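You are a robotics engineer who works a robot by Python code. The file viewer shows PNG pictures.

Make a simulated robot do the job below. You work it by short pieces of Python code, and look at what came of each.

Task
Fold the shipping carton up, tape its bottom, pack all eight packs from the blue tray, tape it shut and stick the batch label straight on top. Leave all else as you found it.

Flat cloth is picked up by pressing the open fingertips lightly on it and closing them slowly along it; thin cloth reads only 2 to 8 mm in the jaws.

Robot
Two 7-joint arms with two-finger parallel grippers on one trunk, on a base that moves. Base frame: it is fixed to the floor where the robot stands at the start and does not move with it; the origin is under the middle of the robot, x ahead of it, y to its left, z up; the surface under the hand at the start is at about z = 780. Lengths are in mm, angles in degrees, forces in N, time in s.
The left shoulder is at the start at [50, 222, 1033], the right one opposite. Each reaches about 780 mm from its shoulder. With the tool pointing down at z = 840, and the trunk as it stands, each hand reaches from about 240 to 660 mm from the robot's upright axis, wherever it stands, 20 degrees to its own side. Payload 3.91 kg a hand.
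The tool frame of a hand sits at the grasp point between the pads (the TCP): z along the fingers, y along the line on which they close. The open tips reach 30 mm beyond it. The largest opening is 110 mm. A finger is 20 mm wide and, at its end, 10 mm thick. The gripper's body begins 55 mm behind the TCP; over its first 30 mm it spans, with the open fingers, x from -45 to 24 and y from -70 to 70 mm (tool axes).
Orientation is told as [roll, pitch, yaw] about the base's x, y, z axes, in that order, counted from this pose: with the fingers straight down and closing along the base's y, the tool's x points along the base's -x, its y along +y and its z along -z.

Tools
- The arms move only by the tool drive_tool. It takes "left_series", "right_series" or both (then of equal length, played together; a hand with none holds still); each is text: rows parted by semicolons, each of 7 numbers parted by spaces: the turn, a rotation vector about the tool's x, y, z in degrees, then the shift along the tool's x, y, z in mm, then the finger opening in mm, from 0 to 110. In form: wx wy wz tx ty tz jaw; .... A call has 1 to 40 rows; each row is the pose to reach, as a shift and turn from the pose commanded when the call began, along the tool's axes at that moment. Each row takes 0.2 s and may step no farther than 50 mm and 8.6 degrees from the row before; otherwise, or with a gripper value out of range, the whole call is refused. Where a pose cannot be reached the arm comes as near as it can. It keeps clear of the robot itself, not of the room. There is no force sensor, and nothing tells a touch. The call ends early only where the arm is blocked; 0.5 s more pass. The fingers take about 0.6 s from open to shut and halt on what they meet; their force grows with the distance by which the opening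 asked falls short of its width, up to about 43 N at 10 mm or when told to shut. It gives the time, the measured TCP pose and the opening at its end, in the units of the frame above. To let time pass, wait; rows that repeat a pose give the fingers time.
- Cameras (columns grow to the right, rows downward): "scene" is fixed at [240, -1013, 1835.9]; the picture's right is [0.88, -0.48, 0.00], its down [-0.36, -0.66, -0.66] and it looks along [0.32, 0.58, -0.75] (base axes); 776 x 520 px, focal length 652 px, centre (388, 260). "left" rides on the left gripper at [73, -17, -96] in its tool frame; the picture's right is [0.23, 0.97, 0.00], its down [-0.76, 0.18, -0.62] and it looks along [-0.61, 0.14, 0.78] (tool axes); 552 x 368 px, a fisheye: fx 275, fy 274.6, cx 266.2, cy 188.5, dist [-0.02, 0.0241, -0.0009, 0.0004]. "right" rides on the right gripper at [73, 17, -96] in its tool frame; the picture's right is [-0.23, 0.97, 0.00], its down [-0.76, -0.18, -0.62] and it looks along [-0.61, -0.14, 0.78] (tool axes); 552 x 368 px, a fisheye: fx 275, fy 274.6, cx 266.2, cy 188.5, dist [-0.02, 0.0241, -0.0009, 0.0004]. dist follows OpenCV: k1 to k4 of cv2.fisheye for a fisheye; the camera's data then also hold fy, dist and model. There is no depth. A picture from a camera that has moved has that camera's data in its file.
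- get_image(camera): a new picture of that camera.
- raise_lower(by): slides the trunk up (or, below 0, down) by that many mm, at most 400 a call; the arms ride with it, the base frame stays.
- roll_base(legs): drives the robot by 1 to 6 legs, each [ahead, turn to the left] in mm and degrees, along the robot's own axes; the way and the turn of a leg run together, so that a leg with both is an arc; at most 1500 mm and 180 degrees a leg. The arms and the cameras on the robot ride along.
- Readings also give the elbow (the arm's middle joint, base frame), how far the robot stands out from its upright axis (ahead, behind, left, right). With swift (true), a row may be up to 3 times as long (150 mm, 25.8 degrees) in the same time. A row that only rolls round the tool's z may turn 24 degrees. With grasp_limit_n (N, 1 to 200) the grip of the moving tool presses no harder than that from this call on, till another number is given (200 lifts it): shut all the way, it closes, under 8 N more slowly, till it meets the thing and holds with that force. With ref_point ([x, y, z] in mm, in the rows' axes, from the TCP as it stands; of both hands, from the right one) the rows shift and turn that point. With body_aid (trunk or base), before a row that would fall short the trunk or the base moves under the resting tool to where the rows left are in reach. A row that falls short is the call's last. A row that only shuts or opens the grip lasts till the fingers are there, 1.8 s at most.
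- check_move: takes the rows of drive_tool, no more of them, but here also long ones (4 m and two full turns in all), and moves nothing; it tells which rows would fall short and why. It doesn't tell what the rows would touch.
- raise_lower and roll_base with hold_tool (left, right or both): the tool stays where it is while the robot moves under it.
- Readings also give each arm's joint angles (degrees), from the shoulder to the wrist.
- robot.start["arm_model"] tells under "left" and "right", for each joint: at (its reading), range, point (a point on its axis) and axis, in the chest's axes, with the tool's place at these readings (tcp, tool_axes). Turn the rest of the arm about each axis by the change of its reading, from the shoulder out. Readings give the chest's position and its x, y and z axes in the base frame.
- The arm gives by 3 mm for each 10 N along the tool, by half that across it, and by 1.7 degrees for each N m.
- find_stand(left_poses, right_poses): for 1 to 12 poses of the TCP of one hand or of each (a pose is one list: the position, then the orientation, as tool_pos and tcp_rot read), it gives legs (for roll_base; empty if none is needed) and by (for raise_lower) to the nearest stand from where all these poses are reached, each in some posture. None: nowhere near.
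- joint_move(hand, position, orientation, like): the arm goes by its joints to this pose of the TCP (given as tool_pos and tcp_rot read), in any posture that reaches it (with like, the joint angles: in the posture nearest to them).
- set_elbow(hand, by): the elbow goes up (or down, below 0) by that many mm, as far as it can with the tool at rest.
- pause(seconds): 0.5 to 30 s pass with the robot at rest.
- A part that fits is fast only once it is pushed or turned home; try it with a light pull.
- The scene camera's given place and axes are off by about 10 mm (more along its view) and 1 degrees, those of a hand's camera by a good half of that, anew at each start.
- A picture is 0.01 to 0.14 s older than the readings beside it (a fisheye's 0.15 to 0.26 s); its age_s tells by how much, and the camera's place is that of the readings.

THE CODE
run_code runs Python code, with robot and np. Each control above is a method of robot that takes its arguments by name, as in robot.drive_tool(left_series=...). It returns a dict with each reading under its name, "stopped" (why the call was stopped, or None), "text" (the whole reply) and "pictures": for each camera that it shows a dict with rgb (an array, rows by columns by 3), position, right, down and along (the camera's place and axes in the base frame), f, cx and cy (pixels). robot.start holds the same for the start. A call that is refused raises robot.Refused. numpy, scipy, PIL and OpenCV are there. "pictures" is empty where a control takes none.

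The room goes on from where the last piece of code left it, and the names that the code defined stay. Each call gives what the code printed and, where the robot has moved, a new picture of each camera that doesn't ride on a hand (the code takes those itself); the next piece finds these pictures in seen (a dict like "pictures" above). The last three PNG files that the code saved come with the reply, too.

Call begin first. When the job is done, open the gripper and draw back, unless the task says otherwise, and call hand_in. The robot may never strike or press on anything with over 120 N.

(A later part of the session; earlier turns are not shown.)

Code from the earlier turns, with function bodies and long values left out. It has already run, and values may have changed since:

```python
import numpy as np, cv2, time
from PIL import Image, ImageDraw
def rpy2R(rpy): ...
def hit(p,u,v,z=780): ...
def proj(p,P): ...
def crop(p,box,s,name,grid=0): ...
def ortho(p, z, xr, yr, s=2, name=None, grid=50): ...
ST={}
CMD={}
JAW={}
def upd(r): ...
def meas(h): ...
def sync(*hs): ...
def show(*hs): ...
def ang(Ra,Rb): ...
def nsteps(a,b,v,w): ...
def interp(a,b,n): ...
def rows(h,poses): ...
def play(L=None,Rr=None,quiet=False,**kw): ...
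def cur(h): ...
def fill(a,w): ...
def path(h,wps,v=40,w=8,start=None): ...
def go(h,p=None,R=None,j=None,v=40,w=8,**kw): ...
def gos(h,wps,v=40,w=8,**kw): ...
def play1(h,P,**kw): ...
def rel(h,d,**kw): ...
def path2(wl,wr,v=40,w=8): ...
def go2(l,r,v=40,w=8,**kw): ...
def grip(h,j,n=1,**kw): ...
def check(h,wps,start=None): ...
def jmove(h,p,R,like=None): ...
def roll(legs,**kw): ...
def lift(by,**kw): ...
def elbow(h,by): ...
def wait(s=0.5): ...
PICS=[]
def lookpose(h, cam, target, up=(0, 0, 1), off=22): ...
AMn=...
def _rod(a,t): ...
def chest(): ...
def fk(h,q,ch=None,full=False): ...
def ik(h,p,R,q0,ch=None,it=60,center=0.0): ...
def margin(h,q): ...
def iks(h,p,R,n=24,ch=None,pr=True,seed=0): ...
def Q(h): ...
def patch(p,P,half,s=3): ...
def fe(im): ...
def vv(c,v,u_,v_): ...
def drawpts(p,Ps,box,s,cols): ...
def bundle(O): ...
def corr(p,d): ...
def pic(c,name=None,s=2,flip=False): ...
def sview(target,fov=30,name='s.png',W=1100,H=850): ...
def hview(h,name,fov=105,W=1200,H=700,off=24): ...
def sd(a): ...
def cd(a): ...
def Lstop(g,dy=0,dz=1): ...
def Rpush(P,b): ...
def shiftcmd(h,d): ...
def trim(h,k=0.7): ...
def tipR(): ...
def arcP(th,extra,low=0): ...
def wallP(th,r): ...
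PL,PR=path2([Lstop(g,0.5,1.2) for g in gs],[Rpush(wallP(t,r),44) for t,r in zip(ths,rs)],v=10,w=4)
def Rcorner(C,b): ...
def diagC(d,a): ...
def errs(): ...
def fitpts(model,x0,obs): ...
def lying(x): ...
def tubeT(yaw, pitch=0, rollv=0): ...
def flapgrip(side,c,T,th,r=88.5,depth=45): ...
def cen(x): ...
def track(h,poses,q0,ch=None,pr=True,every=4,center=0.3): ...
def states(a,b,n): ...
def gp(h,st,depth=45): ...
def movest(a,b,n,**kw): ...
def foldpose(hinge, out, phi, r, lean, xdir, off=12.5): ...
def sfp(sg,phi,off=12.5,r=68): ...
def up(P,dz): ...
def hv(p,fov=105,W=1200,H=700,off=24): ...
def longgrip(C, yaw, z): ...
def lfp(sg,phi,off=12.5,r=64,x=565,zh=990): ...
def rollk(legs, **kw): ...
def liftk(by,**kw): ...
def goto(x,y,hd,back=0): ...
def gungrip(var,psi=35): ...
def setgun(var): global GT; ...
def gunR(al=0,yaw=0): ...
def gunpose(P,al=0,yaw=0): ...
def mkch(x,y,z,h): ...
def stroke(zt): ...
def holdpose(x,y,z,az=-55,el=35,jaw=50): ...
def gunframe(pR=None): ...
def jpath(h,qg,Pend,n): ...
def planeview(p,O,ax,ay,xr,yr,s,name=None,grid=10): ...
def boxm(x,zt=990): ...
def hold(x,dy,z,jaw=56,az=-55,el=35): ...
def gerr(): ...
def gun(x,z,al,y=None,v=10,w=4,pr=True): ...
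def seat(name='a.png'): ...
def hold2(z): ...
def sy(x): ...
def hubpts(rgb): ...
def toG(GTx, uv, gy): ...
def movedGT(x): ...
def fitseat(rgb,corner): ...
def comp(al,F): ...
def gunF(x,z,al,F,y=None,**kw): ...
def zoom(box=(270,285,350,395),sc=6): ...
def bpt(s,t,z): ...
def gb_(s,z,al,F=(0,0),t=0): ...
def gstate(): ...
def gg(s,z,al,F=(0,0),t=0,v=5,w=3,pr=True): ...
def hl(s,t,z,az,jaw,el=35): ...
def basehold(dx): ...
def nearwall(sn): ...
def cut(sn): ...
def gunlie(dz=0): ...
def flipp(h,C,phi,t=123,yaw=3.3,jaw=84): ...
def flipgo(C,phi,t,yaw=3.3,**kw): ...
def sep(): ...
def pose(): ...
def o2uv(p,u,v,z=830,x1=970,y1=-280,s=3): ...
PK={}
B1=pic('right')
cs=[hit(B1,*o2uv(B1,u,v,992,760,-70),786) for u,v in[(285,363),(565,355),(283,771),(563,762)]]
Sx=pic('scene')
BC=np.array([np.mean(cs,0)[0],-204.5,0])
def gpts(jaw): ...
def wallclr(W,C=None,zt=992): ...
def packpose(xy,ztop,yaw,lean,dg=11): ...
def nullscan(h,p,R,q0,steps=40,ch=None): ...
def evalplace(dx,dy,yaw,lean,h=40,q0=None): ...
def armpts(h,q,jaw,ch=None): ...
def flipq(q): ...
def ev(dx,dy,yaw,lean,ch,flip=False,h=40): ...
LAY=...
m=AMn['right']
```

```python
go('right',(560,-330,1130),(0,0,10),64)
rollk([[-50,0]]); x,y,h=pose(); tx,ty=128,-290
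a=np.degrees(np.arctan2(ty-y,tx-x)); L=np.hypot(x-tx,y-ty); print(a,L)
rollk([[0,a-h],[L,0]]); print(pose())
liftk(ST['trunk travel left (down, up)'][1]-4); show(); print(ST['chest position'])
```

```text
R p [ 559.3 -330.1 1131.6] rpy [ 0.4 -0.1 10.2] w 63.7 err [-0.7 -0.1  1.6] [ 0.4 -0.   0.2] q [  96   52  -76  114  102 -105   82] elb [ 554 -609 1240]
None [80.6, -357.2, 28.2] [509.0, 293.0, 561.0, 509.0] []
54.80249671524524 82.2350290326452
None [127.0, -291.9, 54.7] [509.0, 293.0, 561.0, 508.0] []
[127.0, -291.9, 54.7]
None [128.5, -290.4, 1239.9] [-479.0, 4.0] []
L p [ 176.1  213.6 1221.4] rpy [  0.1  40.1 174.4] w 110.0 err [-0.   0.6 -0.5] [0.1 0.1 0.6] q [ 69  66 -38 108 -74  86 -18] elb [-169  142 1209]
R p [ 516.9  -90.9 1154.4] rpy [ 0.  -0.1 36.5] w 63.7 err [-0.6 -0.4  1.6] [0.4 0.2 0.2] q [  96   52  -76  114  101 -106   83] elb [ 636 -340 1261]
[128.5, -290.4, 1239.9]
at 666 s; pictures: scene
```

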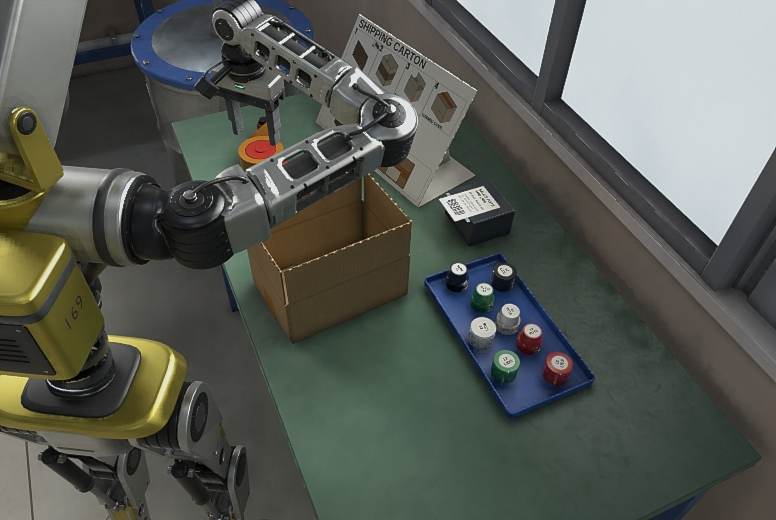

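```python
sh=fk('right',Q('right'),None,True)[2][1]; print(sh,{k:(int(np.linalg.norm(v[:2]-sh[:2])),int(np.degrees(np.arctan2(*(v[:2]-sh[:2])[::-1])))) for k,v in PK.items()})
HP={k:(48 if k[1]=='p' else 40) for k in PK}
for k in PK: PK[k][2]=830 if k[1]=='p' else 821.8
def fingerclr(k,yaw,lean,jaw,left):
    p,R=packpose(PK[k],PK[k][2],yaw,lean); P=[]
    for s in(-1,1):
        for x in(-10,0,10):
            for z,t in((30,10),(15,11),(0,16)):
                for tt in(0,t): P.append(p+R@[x,s*(jaw/2+tt),z])
    P=np.array(P); c=999
    for o in left:
        if o==k: continue
        m=P[:,2]<PK[o][2]+3
        if m.any(): c=min(c,np.linalg.norm(P[m,:2]-PK[o][:2],axis=1).min()-24)
    return c,P[:,2].min()
PLAN=[('kl',0,18,(95,0,0,18)),('gp',0,6,(37,0,0,5)),('kp',0,0,(-22,0,0,0)),('gl',-20,8,(-84,0,180,8)),('rl',-20,18,(52,55,90,15)),('wl',0,15,(-52,55,90,15)),('rp',-15,15,(52,-55,-90,15)),('wp',-10,15,(-52,-55,-90,15))]
left=list(PK)
for k,yaw,lean,pl in PLAN:
    p,R=packpose(PK[k],PK[k][2],yaw,lean); q,e=ik('right',p,R,[70,60,-100,50,70,-70,50],center=0.3)
    print(k,np.round(p),'e %.0f'%e,np.round(q).astype(int),np.round(fingerclr(k,yaw,lean,64,left),1)); left.remove(k)
```

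```text
[ 338.8 -377.9 1239.9] {'kp': (493, 6), 'kl': (577, 0), 'gp': (506, -1), 'wp': (527, -9), 'wl': (463, -11), 'rp': (547, -15), 'gl': (480, -21), 'rl': (576, -22)}
kl [ 911. -370.  828.] e 0 [ 44  67 -73  41  89 -44  30] [ 32.7 796.3]
gp [ 843. -395.  837.] e 0 [ 42  79 -78  59  98 -51  32] [  2.6 806. ]
kp [ 830. -326.  837.] e 0 [ 48  70 -75  55  94 -61  37] [ 73.6 807. ]
gl [ 784. -550.  829.] e 0 [ 34  95 -97  70 121 -29  36] [ 16.5 797.5]
rl [ 865. -600.  828.] e 0 [  9  83 -69  41 132 -32  17] [  4.7 796.3]
wl [ 789. -467.  828.] e 0 [ 34  94 -89  82  87 -25  51] [ 36.7 796.6]
rp [ 863. -522.  836.] e 0 [ 30  86 -82  54 113 -35  32] [ -6.6 804.8]
wp [ 854. -464.  836.] e 0 [ 37  85 -83  62  98 -37  43] [999.  804.8]
at 666 s; pictures: none, as the robot has not moved
```

```python
RIM=np.array([(768,-294),(738,-636),(920,-650),(953,-310)],float)
def segd(P,a,b):
    t=np.clip((P-a)@(b-a)/((b-a)@(b-a)),0,1); return np.linalg.norm(P-a-t[:,None]*(b-a),axis=1)
def fingerclr(k,yaw,lean,jaw,left,dg=10):
    p,R=packpose(PK[k],PK[k][2],yaw,lean,dg); P=[]
    for s in(-1,1):
        for x in(-10,-5,0,5,10):
            for z,t in((30,10),(22,10),(15,11),(0,16)):
                for tt in(0,t): P.append(p+R@[x,s*(jaw/2+tt),z])
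    P=np.array(P); c=99
    for o in left:
        if o==k: continue
        m=P[:,2]<PK[o][2]+3
        if m.any(): c=min(c,np.linalg.norm(P[m,:2]-PK[o][:2],axis=1).min()-24)
    m=P[:,2]<804; cr=99
    if m.any(): cr=min(segd(P[m,:2],RIM[i],RIM[(i+1)%4]).min() for i in range(4))-4
    return c,cr
left=list(PK)
for k,yaw,lean,pl in PLAN:
    s=''
    for yw in range(-60,61,15):
        c,cr=fingerclr(k,yw,lean,62 if k[1]=='l' else 58,left)
        p,R=packpose(PK[k],PK[k][2],yw,lean); q,e=ik('right',p,R,[40,80,-90,55,100,-40,35-yw])
        s+=' %d:(%.0f,%.0f,%s)'%(yw,c,cr,int(q[3]) if e<2 else 'x')
    print(k,s); left.remove(k)
```

```text
kl  -60:(4,-4,x) -45:(4,-3,21) -30:(12,-2,33) -15:(23,7,38) 0:(33,9,40) 15:(36,-0,39) 30:(27,-4,34) 45:(24,-4,23) 60:(19,-3,x)
gp  -60:(24,99,54) -45:(23,99,56) -30:(14,99,57) -15:(8,99,58) 0:(6,99,58) 15:(6,99,58) 30:(6,99,57) 45:(10,99,55) 60:(18,99,53)
kp  -60:(88,99,55) -45:(82,99,55) -30:(80,99,55) -15:(78,99,55) 0:(77,99,55) 15:(78,99,55) 30:(77,99,55) 45:(80,99,55) 60:(86,99,55)
gl  -60:(14,-1,67) -45:(18,4,68) -30:(19,12,69) -15:(18,22,69) 0:(18,25,69) 15:(18,15,67) 30:(22,7,65) 45:(31,0,63) 60:(30,-4,60)
rl  -60:(31,6,30) -45:(19,0,37) -30:(9,-3,40) -15:(5,-3,40) 0:(8,-1,37) 15:(8,-1,29) 30:(13,3,7) 45:(19,9,x) 60:(29,7,x)
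wl  -60:(1,-1,75) -45:(9,5,78) -30:(19,13,80) -15:(27,23,81) 0:(36,26,81) 15:(30,16,80) 30:(21,8,77) 45:(11,1,74) 60:(2,-4,69)
rp  -60:(21,99,45) -45:(13,99,49) -30:(3,99,52) -15:(-4,99,53) 0:(-5,99,52) 15:(-5,99,49) 30:(-5,99,44) 45:(1,99,37) 60:(10,99,25)
wp  -60:(99,99,53) -45:(99,99,57) -30:(99,99,60) -15:(99,99,62) 0:(99,99,61) 15:(99,99,60) 30:(99,99,56) 45:(99,99,51) 60:(99,99,45)
at 666 s; pictures: none, as the robot has not moved
```

```python
H='right'; ZC=1070
def tp(yaw,lean): return rpy2R((0,-lean,yaw))
def yawpath(p1,yaw0,l0,yaw1,l1,j=None,v=45,w=8):
    p0=CMD[H][0]; n=max(1,int(np.ceil(max(np.linalg.norm(p1-p0)/v,np.hypot(yaw1-yaw0,l1-l0)/w))))
    j0=JAW[H]; j=j0 if j is None else j
    return [(p0+(p1-p0)*t,tp(yaw0+(yaw1-yaw0)*t,l0+(l1-l0)*t),j0+(j-j0)*t) for t in np.arange(1,n+1)/n]
YL=[36.5,0]
def yawgo(p,yaw,lean,j=None,**kw):
    ok=play1(H,yawpath(np.array(p,float),*YL,yaw,lean,j),**kw); YL[:]=[yaw,lean]; return ok
def drawon(p,Ps,name,col=(255,0,255)):
    v=hv(p); im=Image.fromarray(v['rgb']); d=ImageDraw.Draw(im)
    for P in Ps:
        uv=np.atleast_2d(proj(v,P)); d.line([tuple(x) for x in uv],fill=col,width=1)
    im.save(name)
def circ(c,r): a=np.radians(np.arange(0,361,10)); return np.array(c)+np.c_[r*np.cos(a),r*np.sin(a),0*a]
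def hover(k,yaw,lean,dg=10,name='a.png'):
    global PP
    p,R=packpose(PK[k],PK[k][2],yaw,lean,dg); PP=(p,R,k,dg); j=62 if k[1]=='l' else 58
    yawgo([p[0]-10,p[1],max(CMD[H][0][2],ZC)],yaw,lean,j,quiet=True)
    go(H,p+[0,0,50],v=45,quiet=True); wait(0.5); show(H)
    drawon(pic(H),[circ(PK[k],24 if k[1]=='l' else 17.5)],name)
hover('kl',-5,18)
```

```text
R p [ 908.8 -368.6  878.5] rpy [  0.3 -17.8  -4.8] w 62.9 err [-2.1  0.7 -0.4] [0.3 0.2 0.3] q [ 57  75 -86  52  88 -49  41] elb [ 617 -475 1188]
at 671 s; pictures: scene, a.png
```

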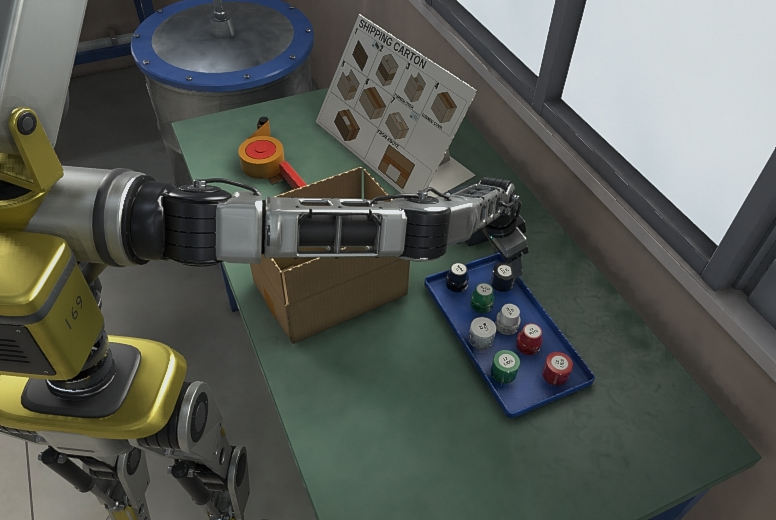

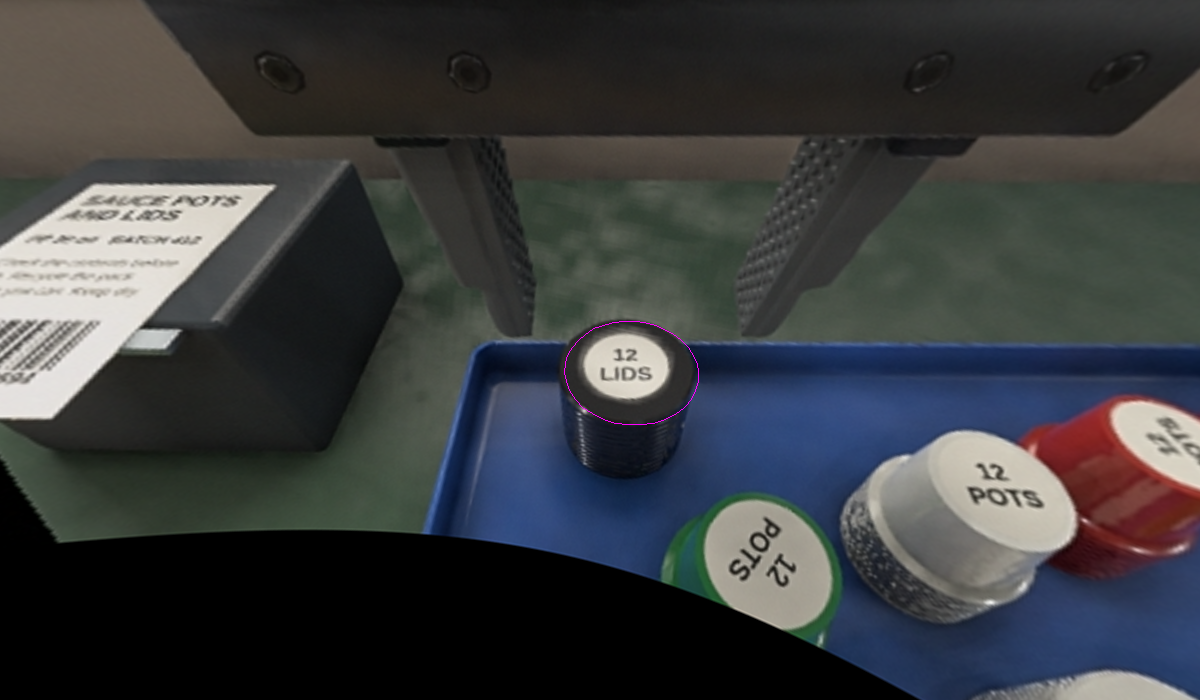

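```python
def trimto(h,p,R=None):
    # make the commanded pose the true one (free air only)
    sync(h); go(h,p,R,quiet=True)
def grab(name='a.png',dxy=(0,0),F=14):
    p,R,k,dg=PP; p=p+[dxy[0],dxy[1],0]
    sync(H); go(H,p,R,v=20,quiet=True); show(H)
    grip(H,0,grasp_limit_n=F,quiet=True); wait(0.5); print('width',ST['right_width'])
    go(H,p+[0,0,40],v=15,quiet=True); go(H,[p[0]-20,p[1],ZC],v=45,quiet=True); wait(0.5); show(H)
    hview(H,name)
grab(dxy=(1,1))
```

```text
R p [ 911.  -368.   829.5] rpy [  0.  -18.1  -4.8] w 62.9 err [-0.9  0.3  0.6] [-0.  -0.1  0.2] q [ 50  66 -84  40  93 -43  35] elb [ 618 -445 1149]
width 48.6
R p [ 891.7 -368.6 1070. ] rpy [ -0.1 -18.   -5.1] w 48.6 err [-0.2 -0.3  0. ] [-0.1  0.  -0.1] q [ 72  88 -69  72  76 -80  45] elb [ 595 -529 1237]
at 677 s; pictures: scene, a.png
```

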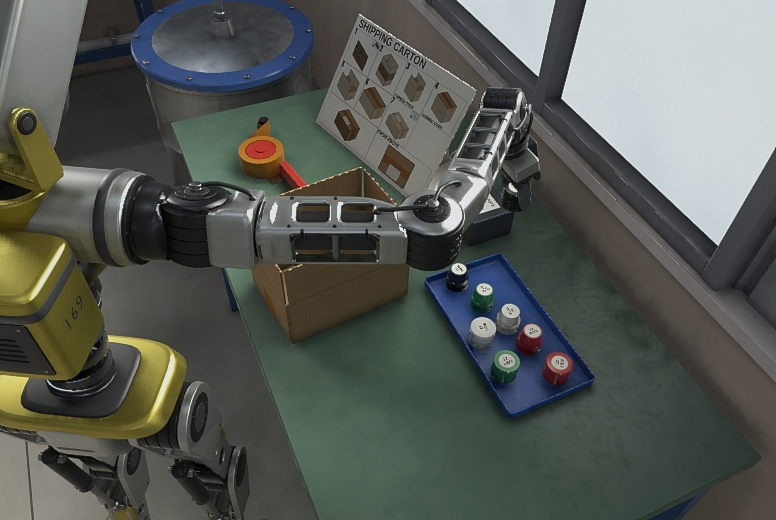

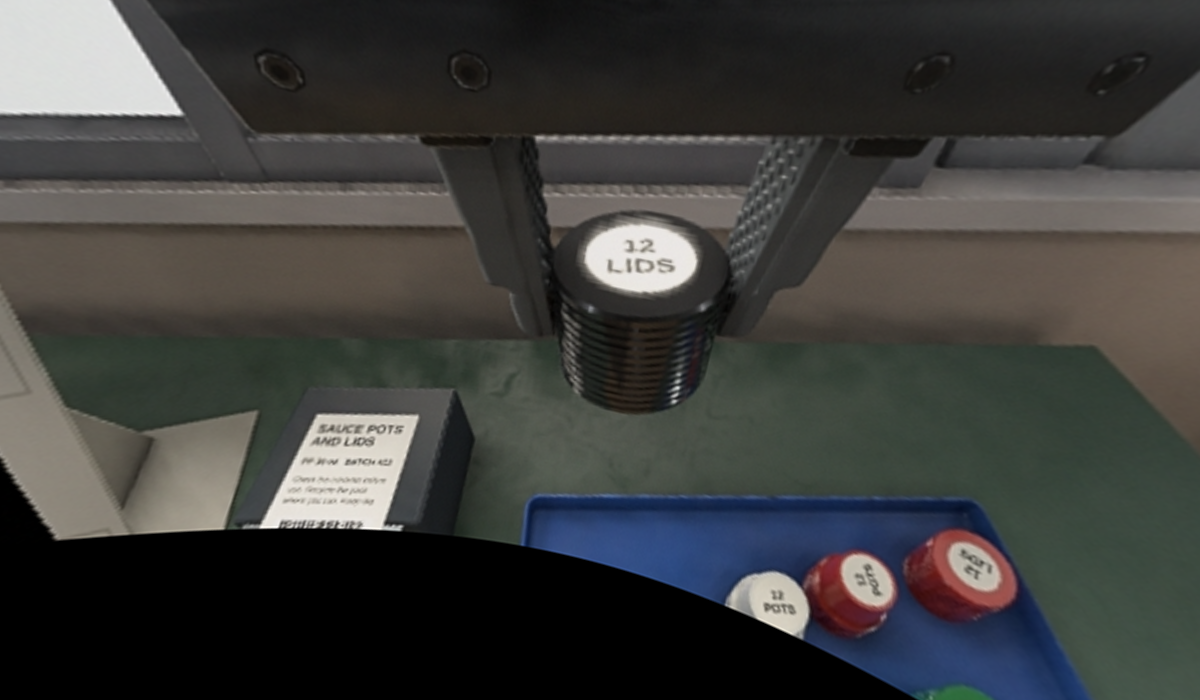

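```python
def clr():
    W,F=armpts(H,Q(H),ST['right_width']); return wallclr(W)[0].min(),wallclr(F)[0].min()
def placepose(dx,dy,yaw,lean):
    p,R,k,dg=PP; zf=786 if abs(dx)>40 else 783.3
    return packpose(BC[:2]+[dx,dy],PK[k][2]-782+zf,yaw,lean,dg)
def over(dx,dy,yaw,lean,name='a.png',zmid=930):
    global PL
    p,R=placepose(dx,dy,yaw,lean); PL=(p,R)
    yawgo([p[0],p[1],ZC],yaw,lean,quiet=True); wait(0.5); sync(H); go(H,[p[0],p[1],ZC-30],R,quiet=True); show(H)
    go(H,[p[0],p[1],zmid],R,v=30,quiet=True); wait(0.5); show(H); print('clr',np.round(clr(),1))
    hview(H,name)
over(94,0,0,18)
```

```text
R p [ 679.5 -205.8 1039.5] rpy [  0.  -18.    0.2] w 48.6 err [ 2.  -1.3 -0.5] [ 0.  -0.   0.2] q [ 68  81 -71 119  68 -90  92] elb [ 611 -497 1224]
R p [ 678.2 -206.3  928.9] rpy [  0.1 -18.    0.3] w 48.6 err [ 0.7 -1.8 -1.1] [0.1 0.  0.3] q [ 63  77 -86 114  56 -74  98] elb [ 617 -476 1201]
clr [13.3 90.5]
at 681 s; pictures: scene, a.png
```

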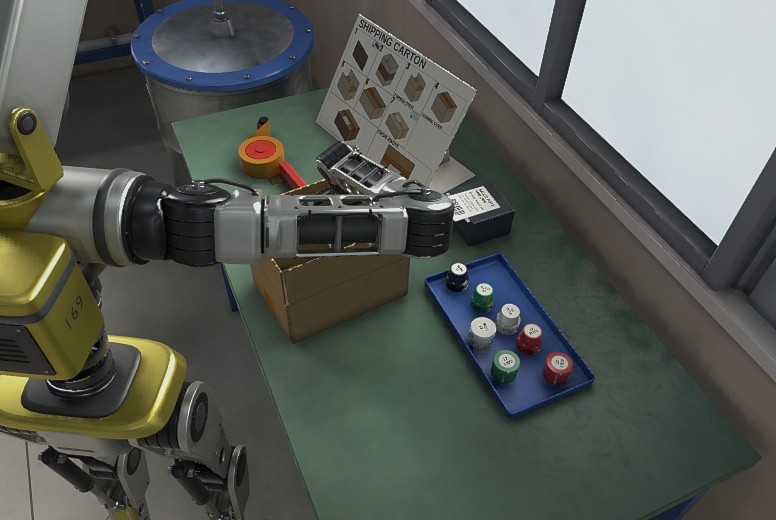

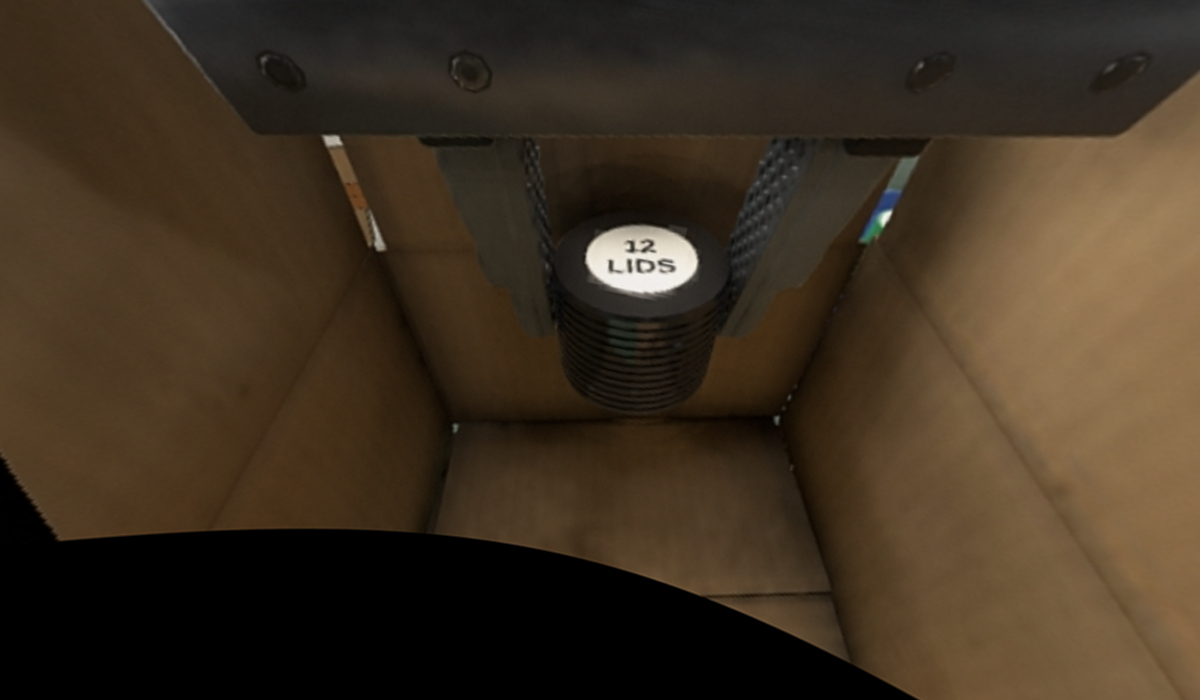

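```python
def setdown(name='a.png',op=10):
    p,R=PL
    sync(H); go(H,p+[0,0,35],R,v=25,quiet=True)
    q,e=ik(H,p,R,Q(H)); c=wallclr(armpts(H,q,60)[1])[0].min(); print('pred arm clr %.0f'%c,np.round(q))
    if c<14:
        elbow(H,40); q,e=ik(H,p,R,Q(H)); c=wallclr(armpts(H,q,60)[1])[0].min(); print('pred arm clr %.0f'%c)
        if c<8: print('not lowered'); return
    wait(0.5); sync(H); go(H,p+[0,0,8],R,v=12,quiet=True); go(H,p,R,v=4,quiet=True); show(H); print('clr',np.round(clr(),1))
    w=ST['right_width']; grip(H,w+op,2,quiet=True)
    go(H,p+[0,0,45],v=15,quiet=True); wait(0.5); hview(H,name)
    go(H,[p[0],p[1],1040],v=40,quiet=True); show(H)
setdown()
```

```text
pred arm clr 16 [ 53.  69. -90. 102.  47. -63. 104.]
R p [ 678.6 -204.7  832.7] rpy [ -0.3 -18.4   0.2] w 48.6 err [ 1.1 -0.2 -0.2] [-0.3 -0.4  0.1] q [ 53  68 -89 102  47 -63 104] elb [ 616 -451 1163]
clr [13.7 15.8]
R p [ 676.8 -201.3 1039.3] rpy [ -0.3 -18.4   0.3] w 58.3 err [-0.7  3.2 -0.7] [-0.3 -0.4  0.2] q [ 74  80 -76 119  68 -90  93] elb [ 614 -485 1226]
at 688 s; pictures: scene, a.png
```

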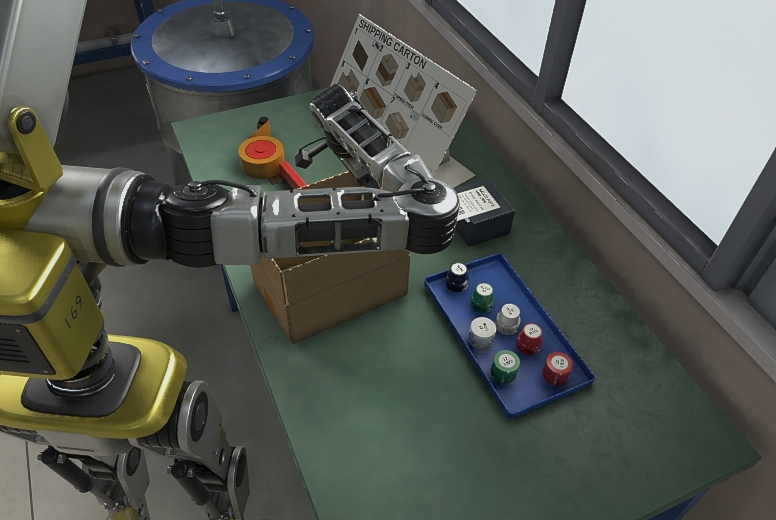

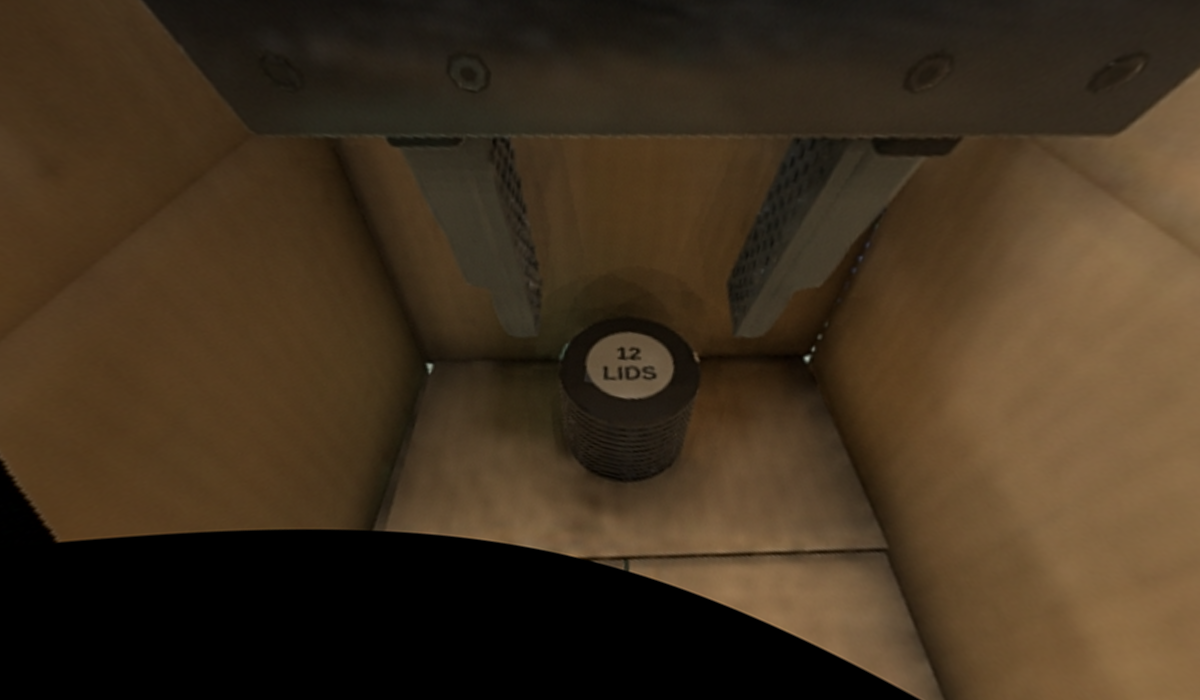

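```python
S2=pic('scene')
a=np.hstack([Sx['rgb'][240:360,240:430],S2['rgb'][240:360,240:430]])
crop(a,(0,0,380,120),3.6,'b.png',grid=20)
Pl=[p for p in PICS if p['cam']=='right'][-2:]
for i,p in enumerate(Pl):
    ortho(p,786,(600,740),(-320,-90),s=3,name='ac'[i]+'.png',grid=20)
```

```text
at 688 s; pictures: b.png, a.png, c.png
```

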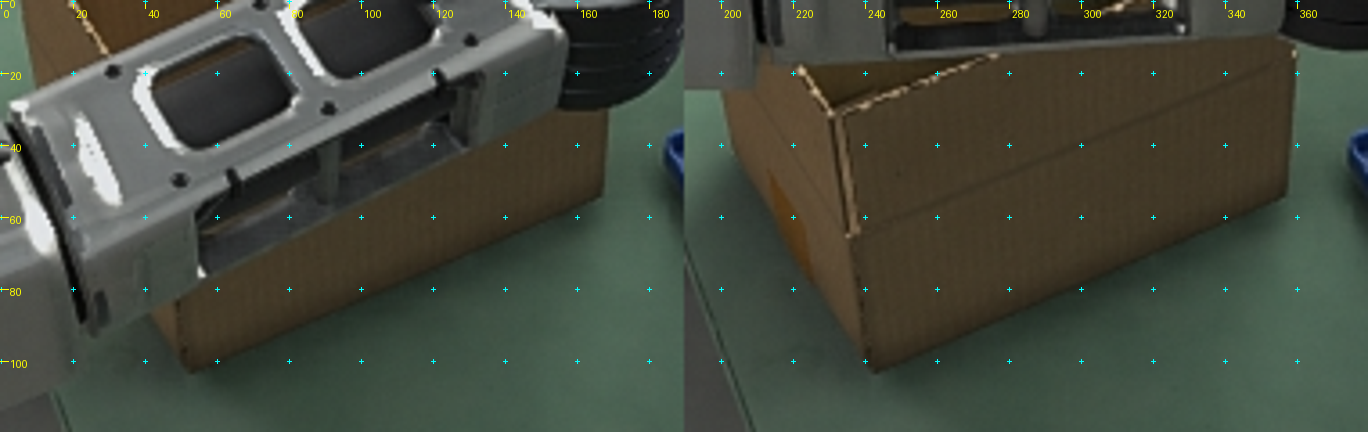

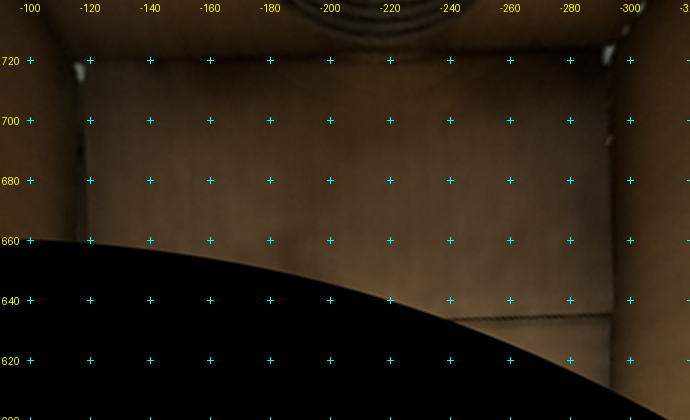

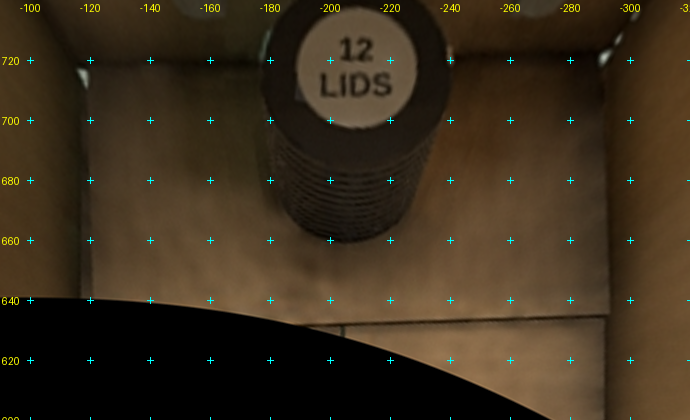

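```python
go(H,CMD[H][0]+[0,0,30],quiet=True)
hover('gp',-50,6,dg=12,name='b.png')
grab('a.png',dxy=(0.5,0.5))
```

```text
R p [ 844.7 -392.   886.3] rpy [  0.2  -6.1 -49.9] w 58.3 err [0.8 1.9 0.4] [ 0.1 -0.2  0.1] q [ 54  82 -82  63  92 -62  87] elb [ 608 -502 1207]
R p [ 846.4 -396.7  837.2] rpy [  0.1  -6.1 -49.9] w 58.3 err [ 2.  -3.3  1.3] [-0.  -0.1  0.1] q [ 48  76 -83  54  95 -56  83] elb [ 611 -480 1181]
width 45.8
R p [ 823.5 -394.9 1070.8] rpy [  0.1  -6.2 -50. ] w 45.8 err [-0.9 -1.5  0.8] [-0.1 -0.2  0. ] q [ 64  95 -63  81  86 -92  91] elb [ 580 -551 1254]
at 699 s; pictures: scene, b.png, a.png
```

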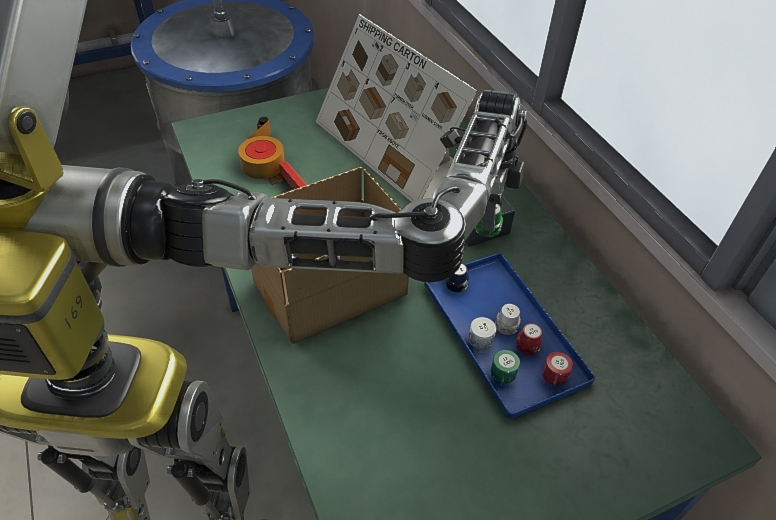

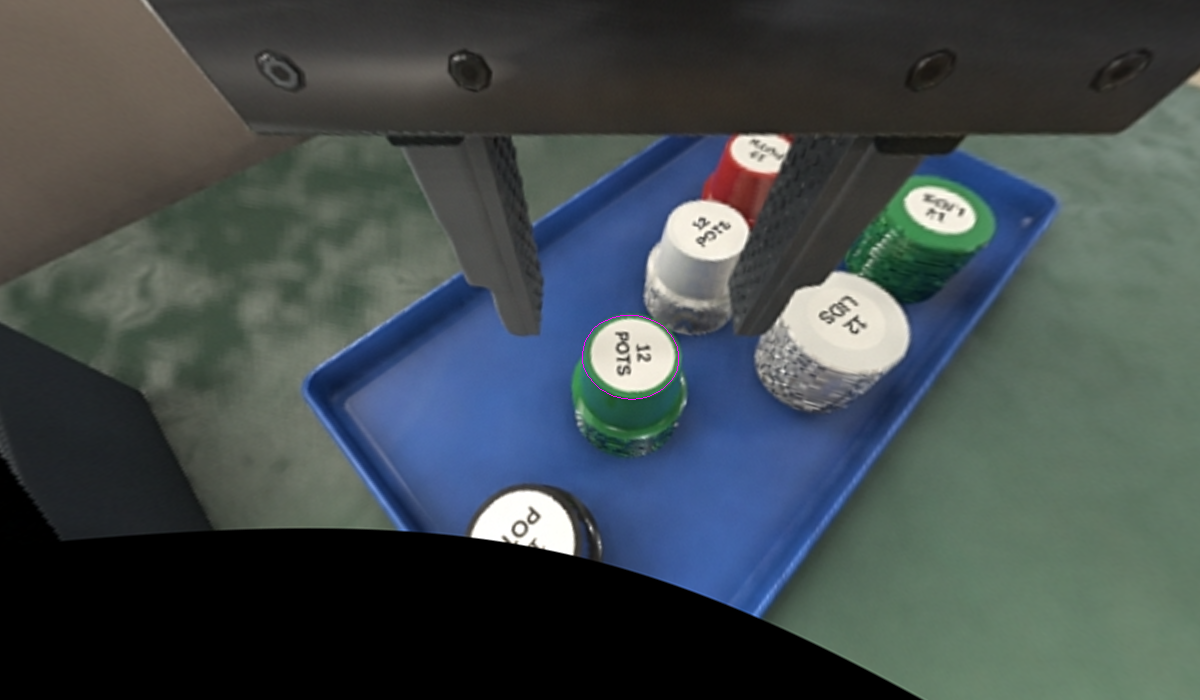

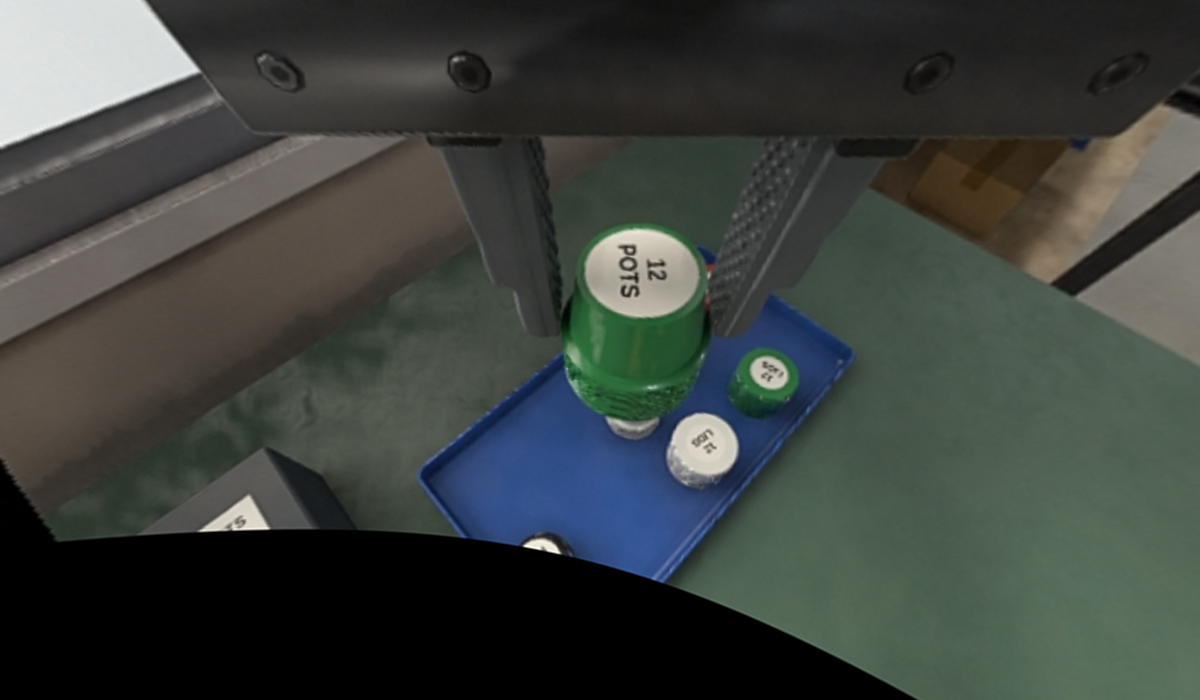

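```python
over(14,0,0,6,name='a.png'); setdown('a.png')
go(H,CMD[H][0]+[0,0,30],quiet=True)
hover('kp',10,0,dg=12,name='b.png')
grab('c.png',dxy=(0.5,0.5))
```

```text
R p [ 601.1 -207.5 1040.4] rpy [-0.2 -6.1 -0.1] w 45.8 err [-0.1 -3.   0.4] [-0.2 -0.1 -0.1] q [ 64  80 -65 127  80 -93 100] elb [ 611 -491 1221]
R p [ 601.4 -205.4  927.6] rpy [-0.2 -6.1 -0.1] w 45.8 err [ 0.2 -0.9 -2.4] [-0.2 -0.1 -0.1] q [ 57  77 -79 121  66 -77 102] elb [ 616 -481 1198]
clr [19.5 96.4]
pred arm clr 23 [ 48.  70. -84. 111.  56. -66. 104.]
R p [ 602.5 -204.9  838.4] rpy [-0.2 -5.9 -0.1] w 45.8 err [ 1.3 -0.4  1.2] [-0.2  0.1 -0.1] q [ 47  69 -83 110  57 -66 104] elb [ 611 -459 1158]
clr [18.9 23. ]
R p [ 604.  -203.3 1038.8] rpy [ 0.1 -5.9 -0.1] w 56.0 err [ 2.8  1.2 -1.2] [ 0.1  0.1 -0.1] q [ 65  80 -66 126  81 -93 100] elb [ 614 -492 1216]
R p [ 831.3 -326.3  885.8] rpy [0.  0.1 9.9] w 57.9 err [ 1.5 -0.5 -0.2] [-0.   0.1 -0.1] q [ 51  75 -74  62  92 -67  29] elb [ 613 -477 1192]
R p [ 828.5 -324.   834.8] rpy [0.  0.1 9.9] w 57.9 err [-1.8  1.3 -1.2] [-0.   0.1 -0.1] q [ 47  69 -74  54  94 -61  26] elb [ 618 -457 1164]
width 45.2
R p [ 808.5 -325.7 1067.8] rpy [0.  0.1 9.9] w 45.2 err [-1.8 -0.4 -2.2] [-0.   0.1 -0.1] q [ 63  88 -59  80  88 -94  37] elb [ 600 -523 1239]
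at 722 s; pictures: scene, a.png, b.png, c.png
```

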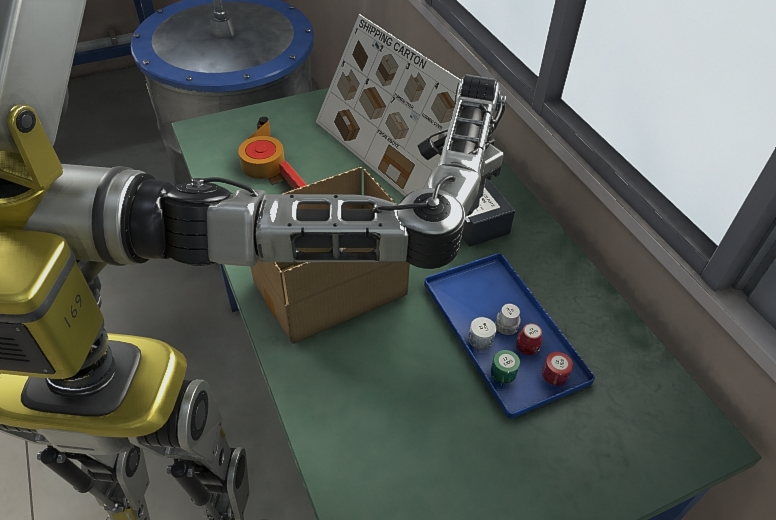

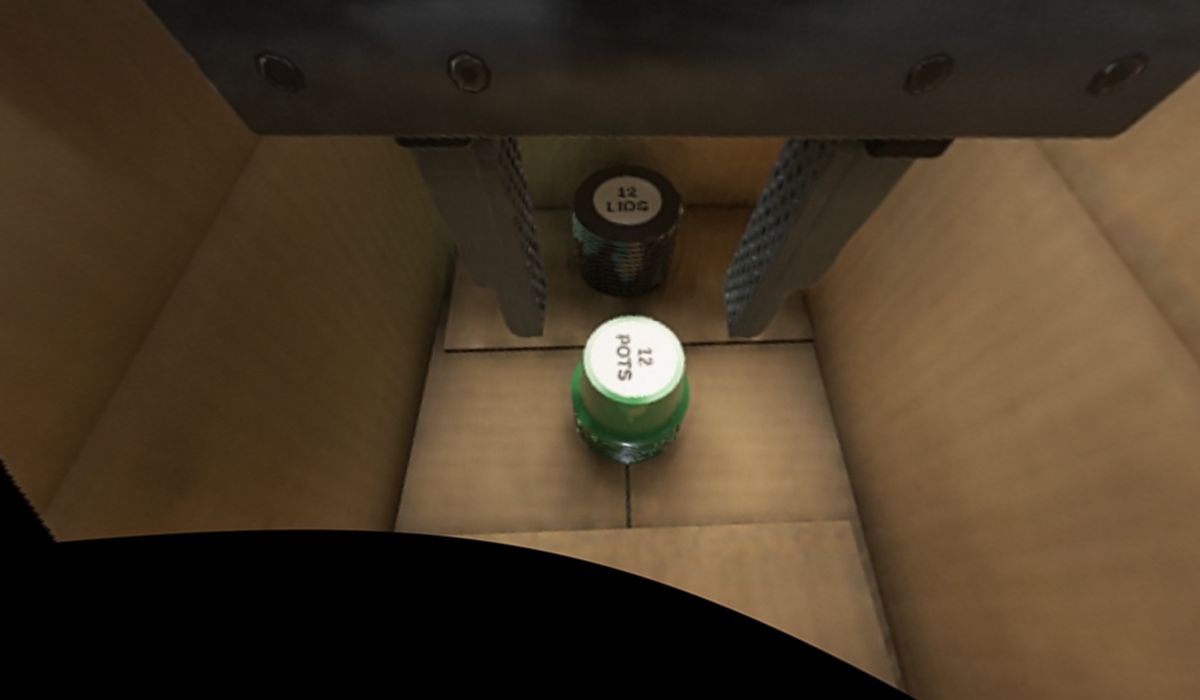

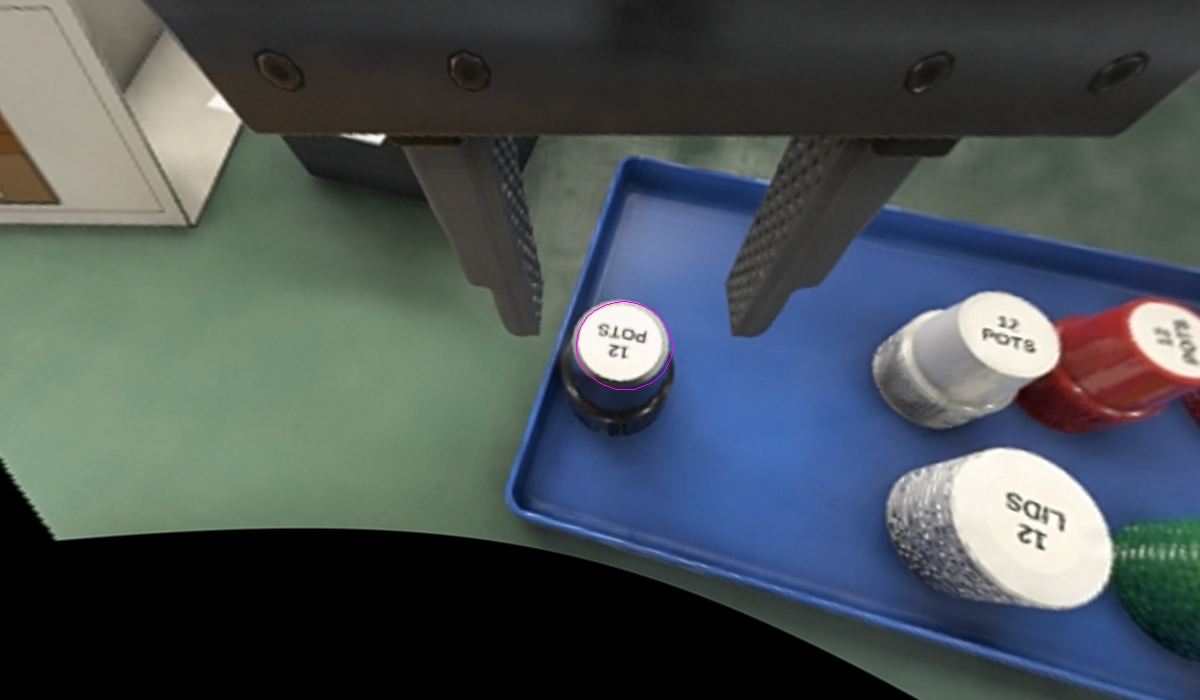

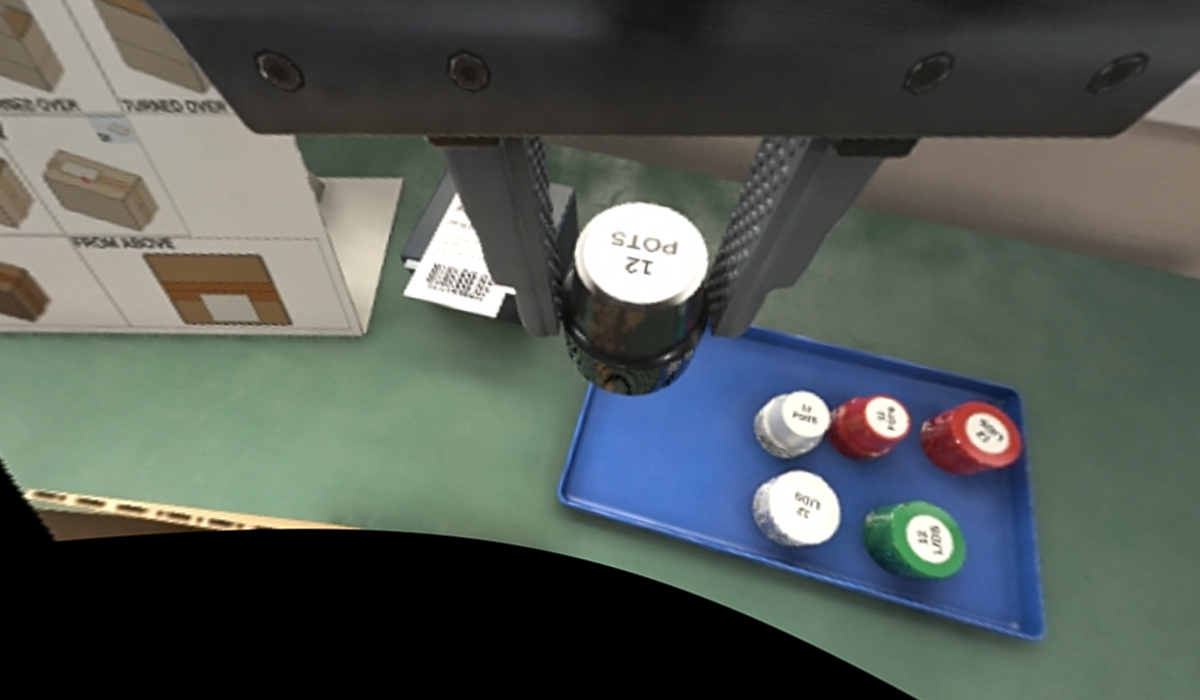

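```python
over(-47,0,180,0,name='a.png'); setdown('a.png')
go(H,CMD[H][0]+[0,0,30],quiet=True)
hover('gl',-8,18,dg=10,name='b.png')
grab('c.png',dxy=(0.5,0.5))
```

```text
R p [ 542.4 -204.3 1041.1] rpy [   0.2    0.  -179.7] w 45.2 err [0.3 0.2 1.1] [-0.2 -0.   0.3] q [ 63  78 -64 133  86 -94 -72] elb [ 619 -484 1213]
R p [ 541.8 -204.9  929.2] rpy [   0.1    0.  -179.7] w 45.2 err [-0.3 -0.4 -0.8] [-0.1 -0.   0.3] q [ 52  75 -77 128  68 -78 -72] elb [ 615 -475 1186]
clr [19.5 97.1]
pred arm clr 24 [ 44.  68. -82. 116.  58. -67. -71.]
R p [ 541.9 -203.9  840.6] rpy [  -0.1    0.1 -179.6] w 45.2 err [-0.2  0.6  0.6] [ 0.1 -0.1  0.4] q [ 44  68 -82 117  57 -68 -71] elb [ 611 -461 1150]
clr [18.9 25.1]
R p [ 542.  -203.8 1040.8] rpy [   0.3   -0.1 -179.6] w 55.4 err [-0.1  0.7  0.8] [-0.3  0.1  0.4] q [ 63  78 -64 133  86 -94 -71] elb [ 619 -479 1216]
R p [ 779.3 -548.5  878.8] rpy [  0.  -17.9  -8. ] w 62.1 err [-1.8  1.7 -0.1] [0.  0.1 0. ] q [  63  109 -113   87   87  -29   48] elb [ 531 -602 1267]
R p [ 784.3 -550.4  828.6] rpy [  0.  -17.9  -8. ] w 62.1 err [ 2.7 -0.7 -0.3] [0.  0.1 0. ] q [  62  100 -122   79   92  -20   47] elb [ 561 -579 1241]
width 48.2
R p [ 761.7 -551.2 1069.7] rpy [ -0.1 -17.9  -7.9] w 48.2 err [ 0.1 -1.5 -0.3] [-0.1  0.1  0.1] q [ 62 130 -81 101  94 -60  37] elb [ 446 -641 1324]
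at 751 s; pictures: scene, a.png, b.png, c.png
```

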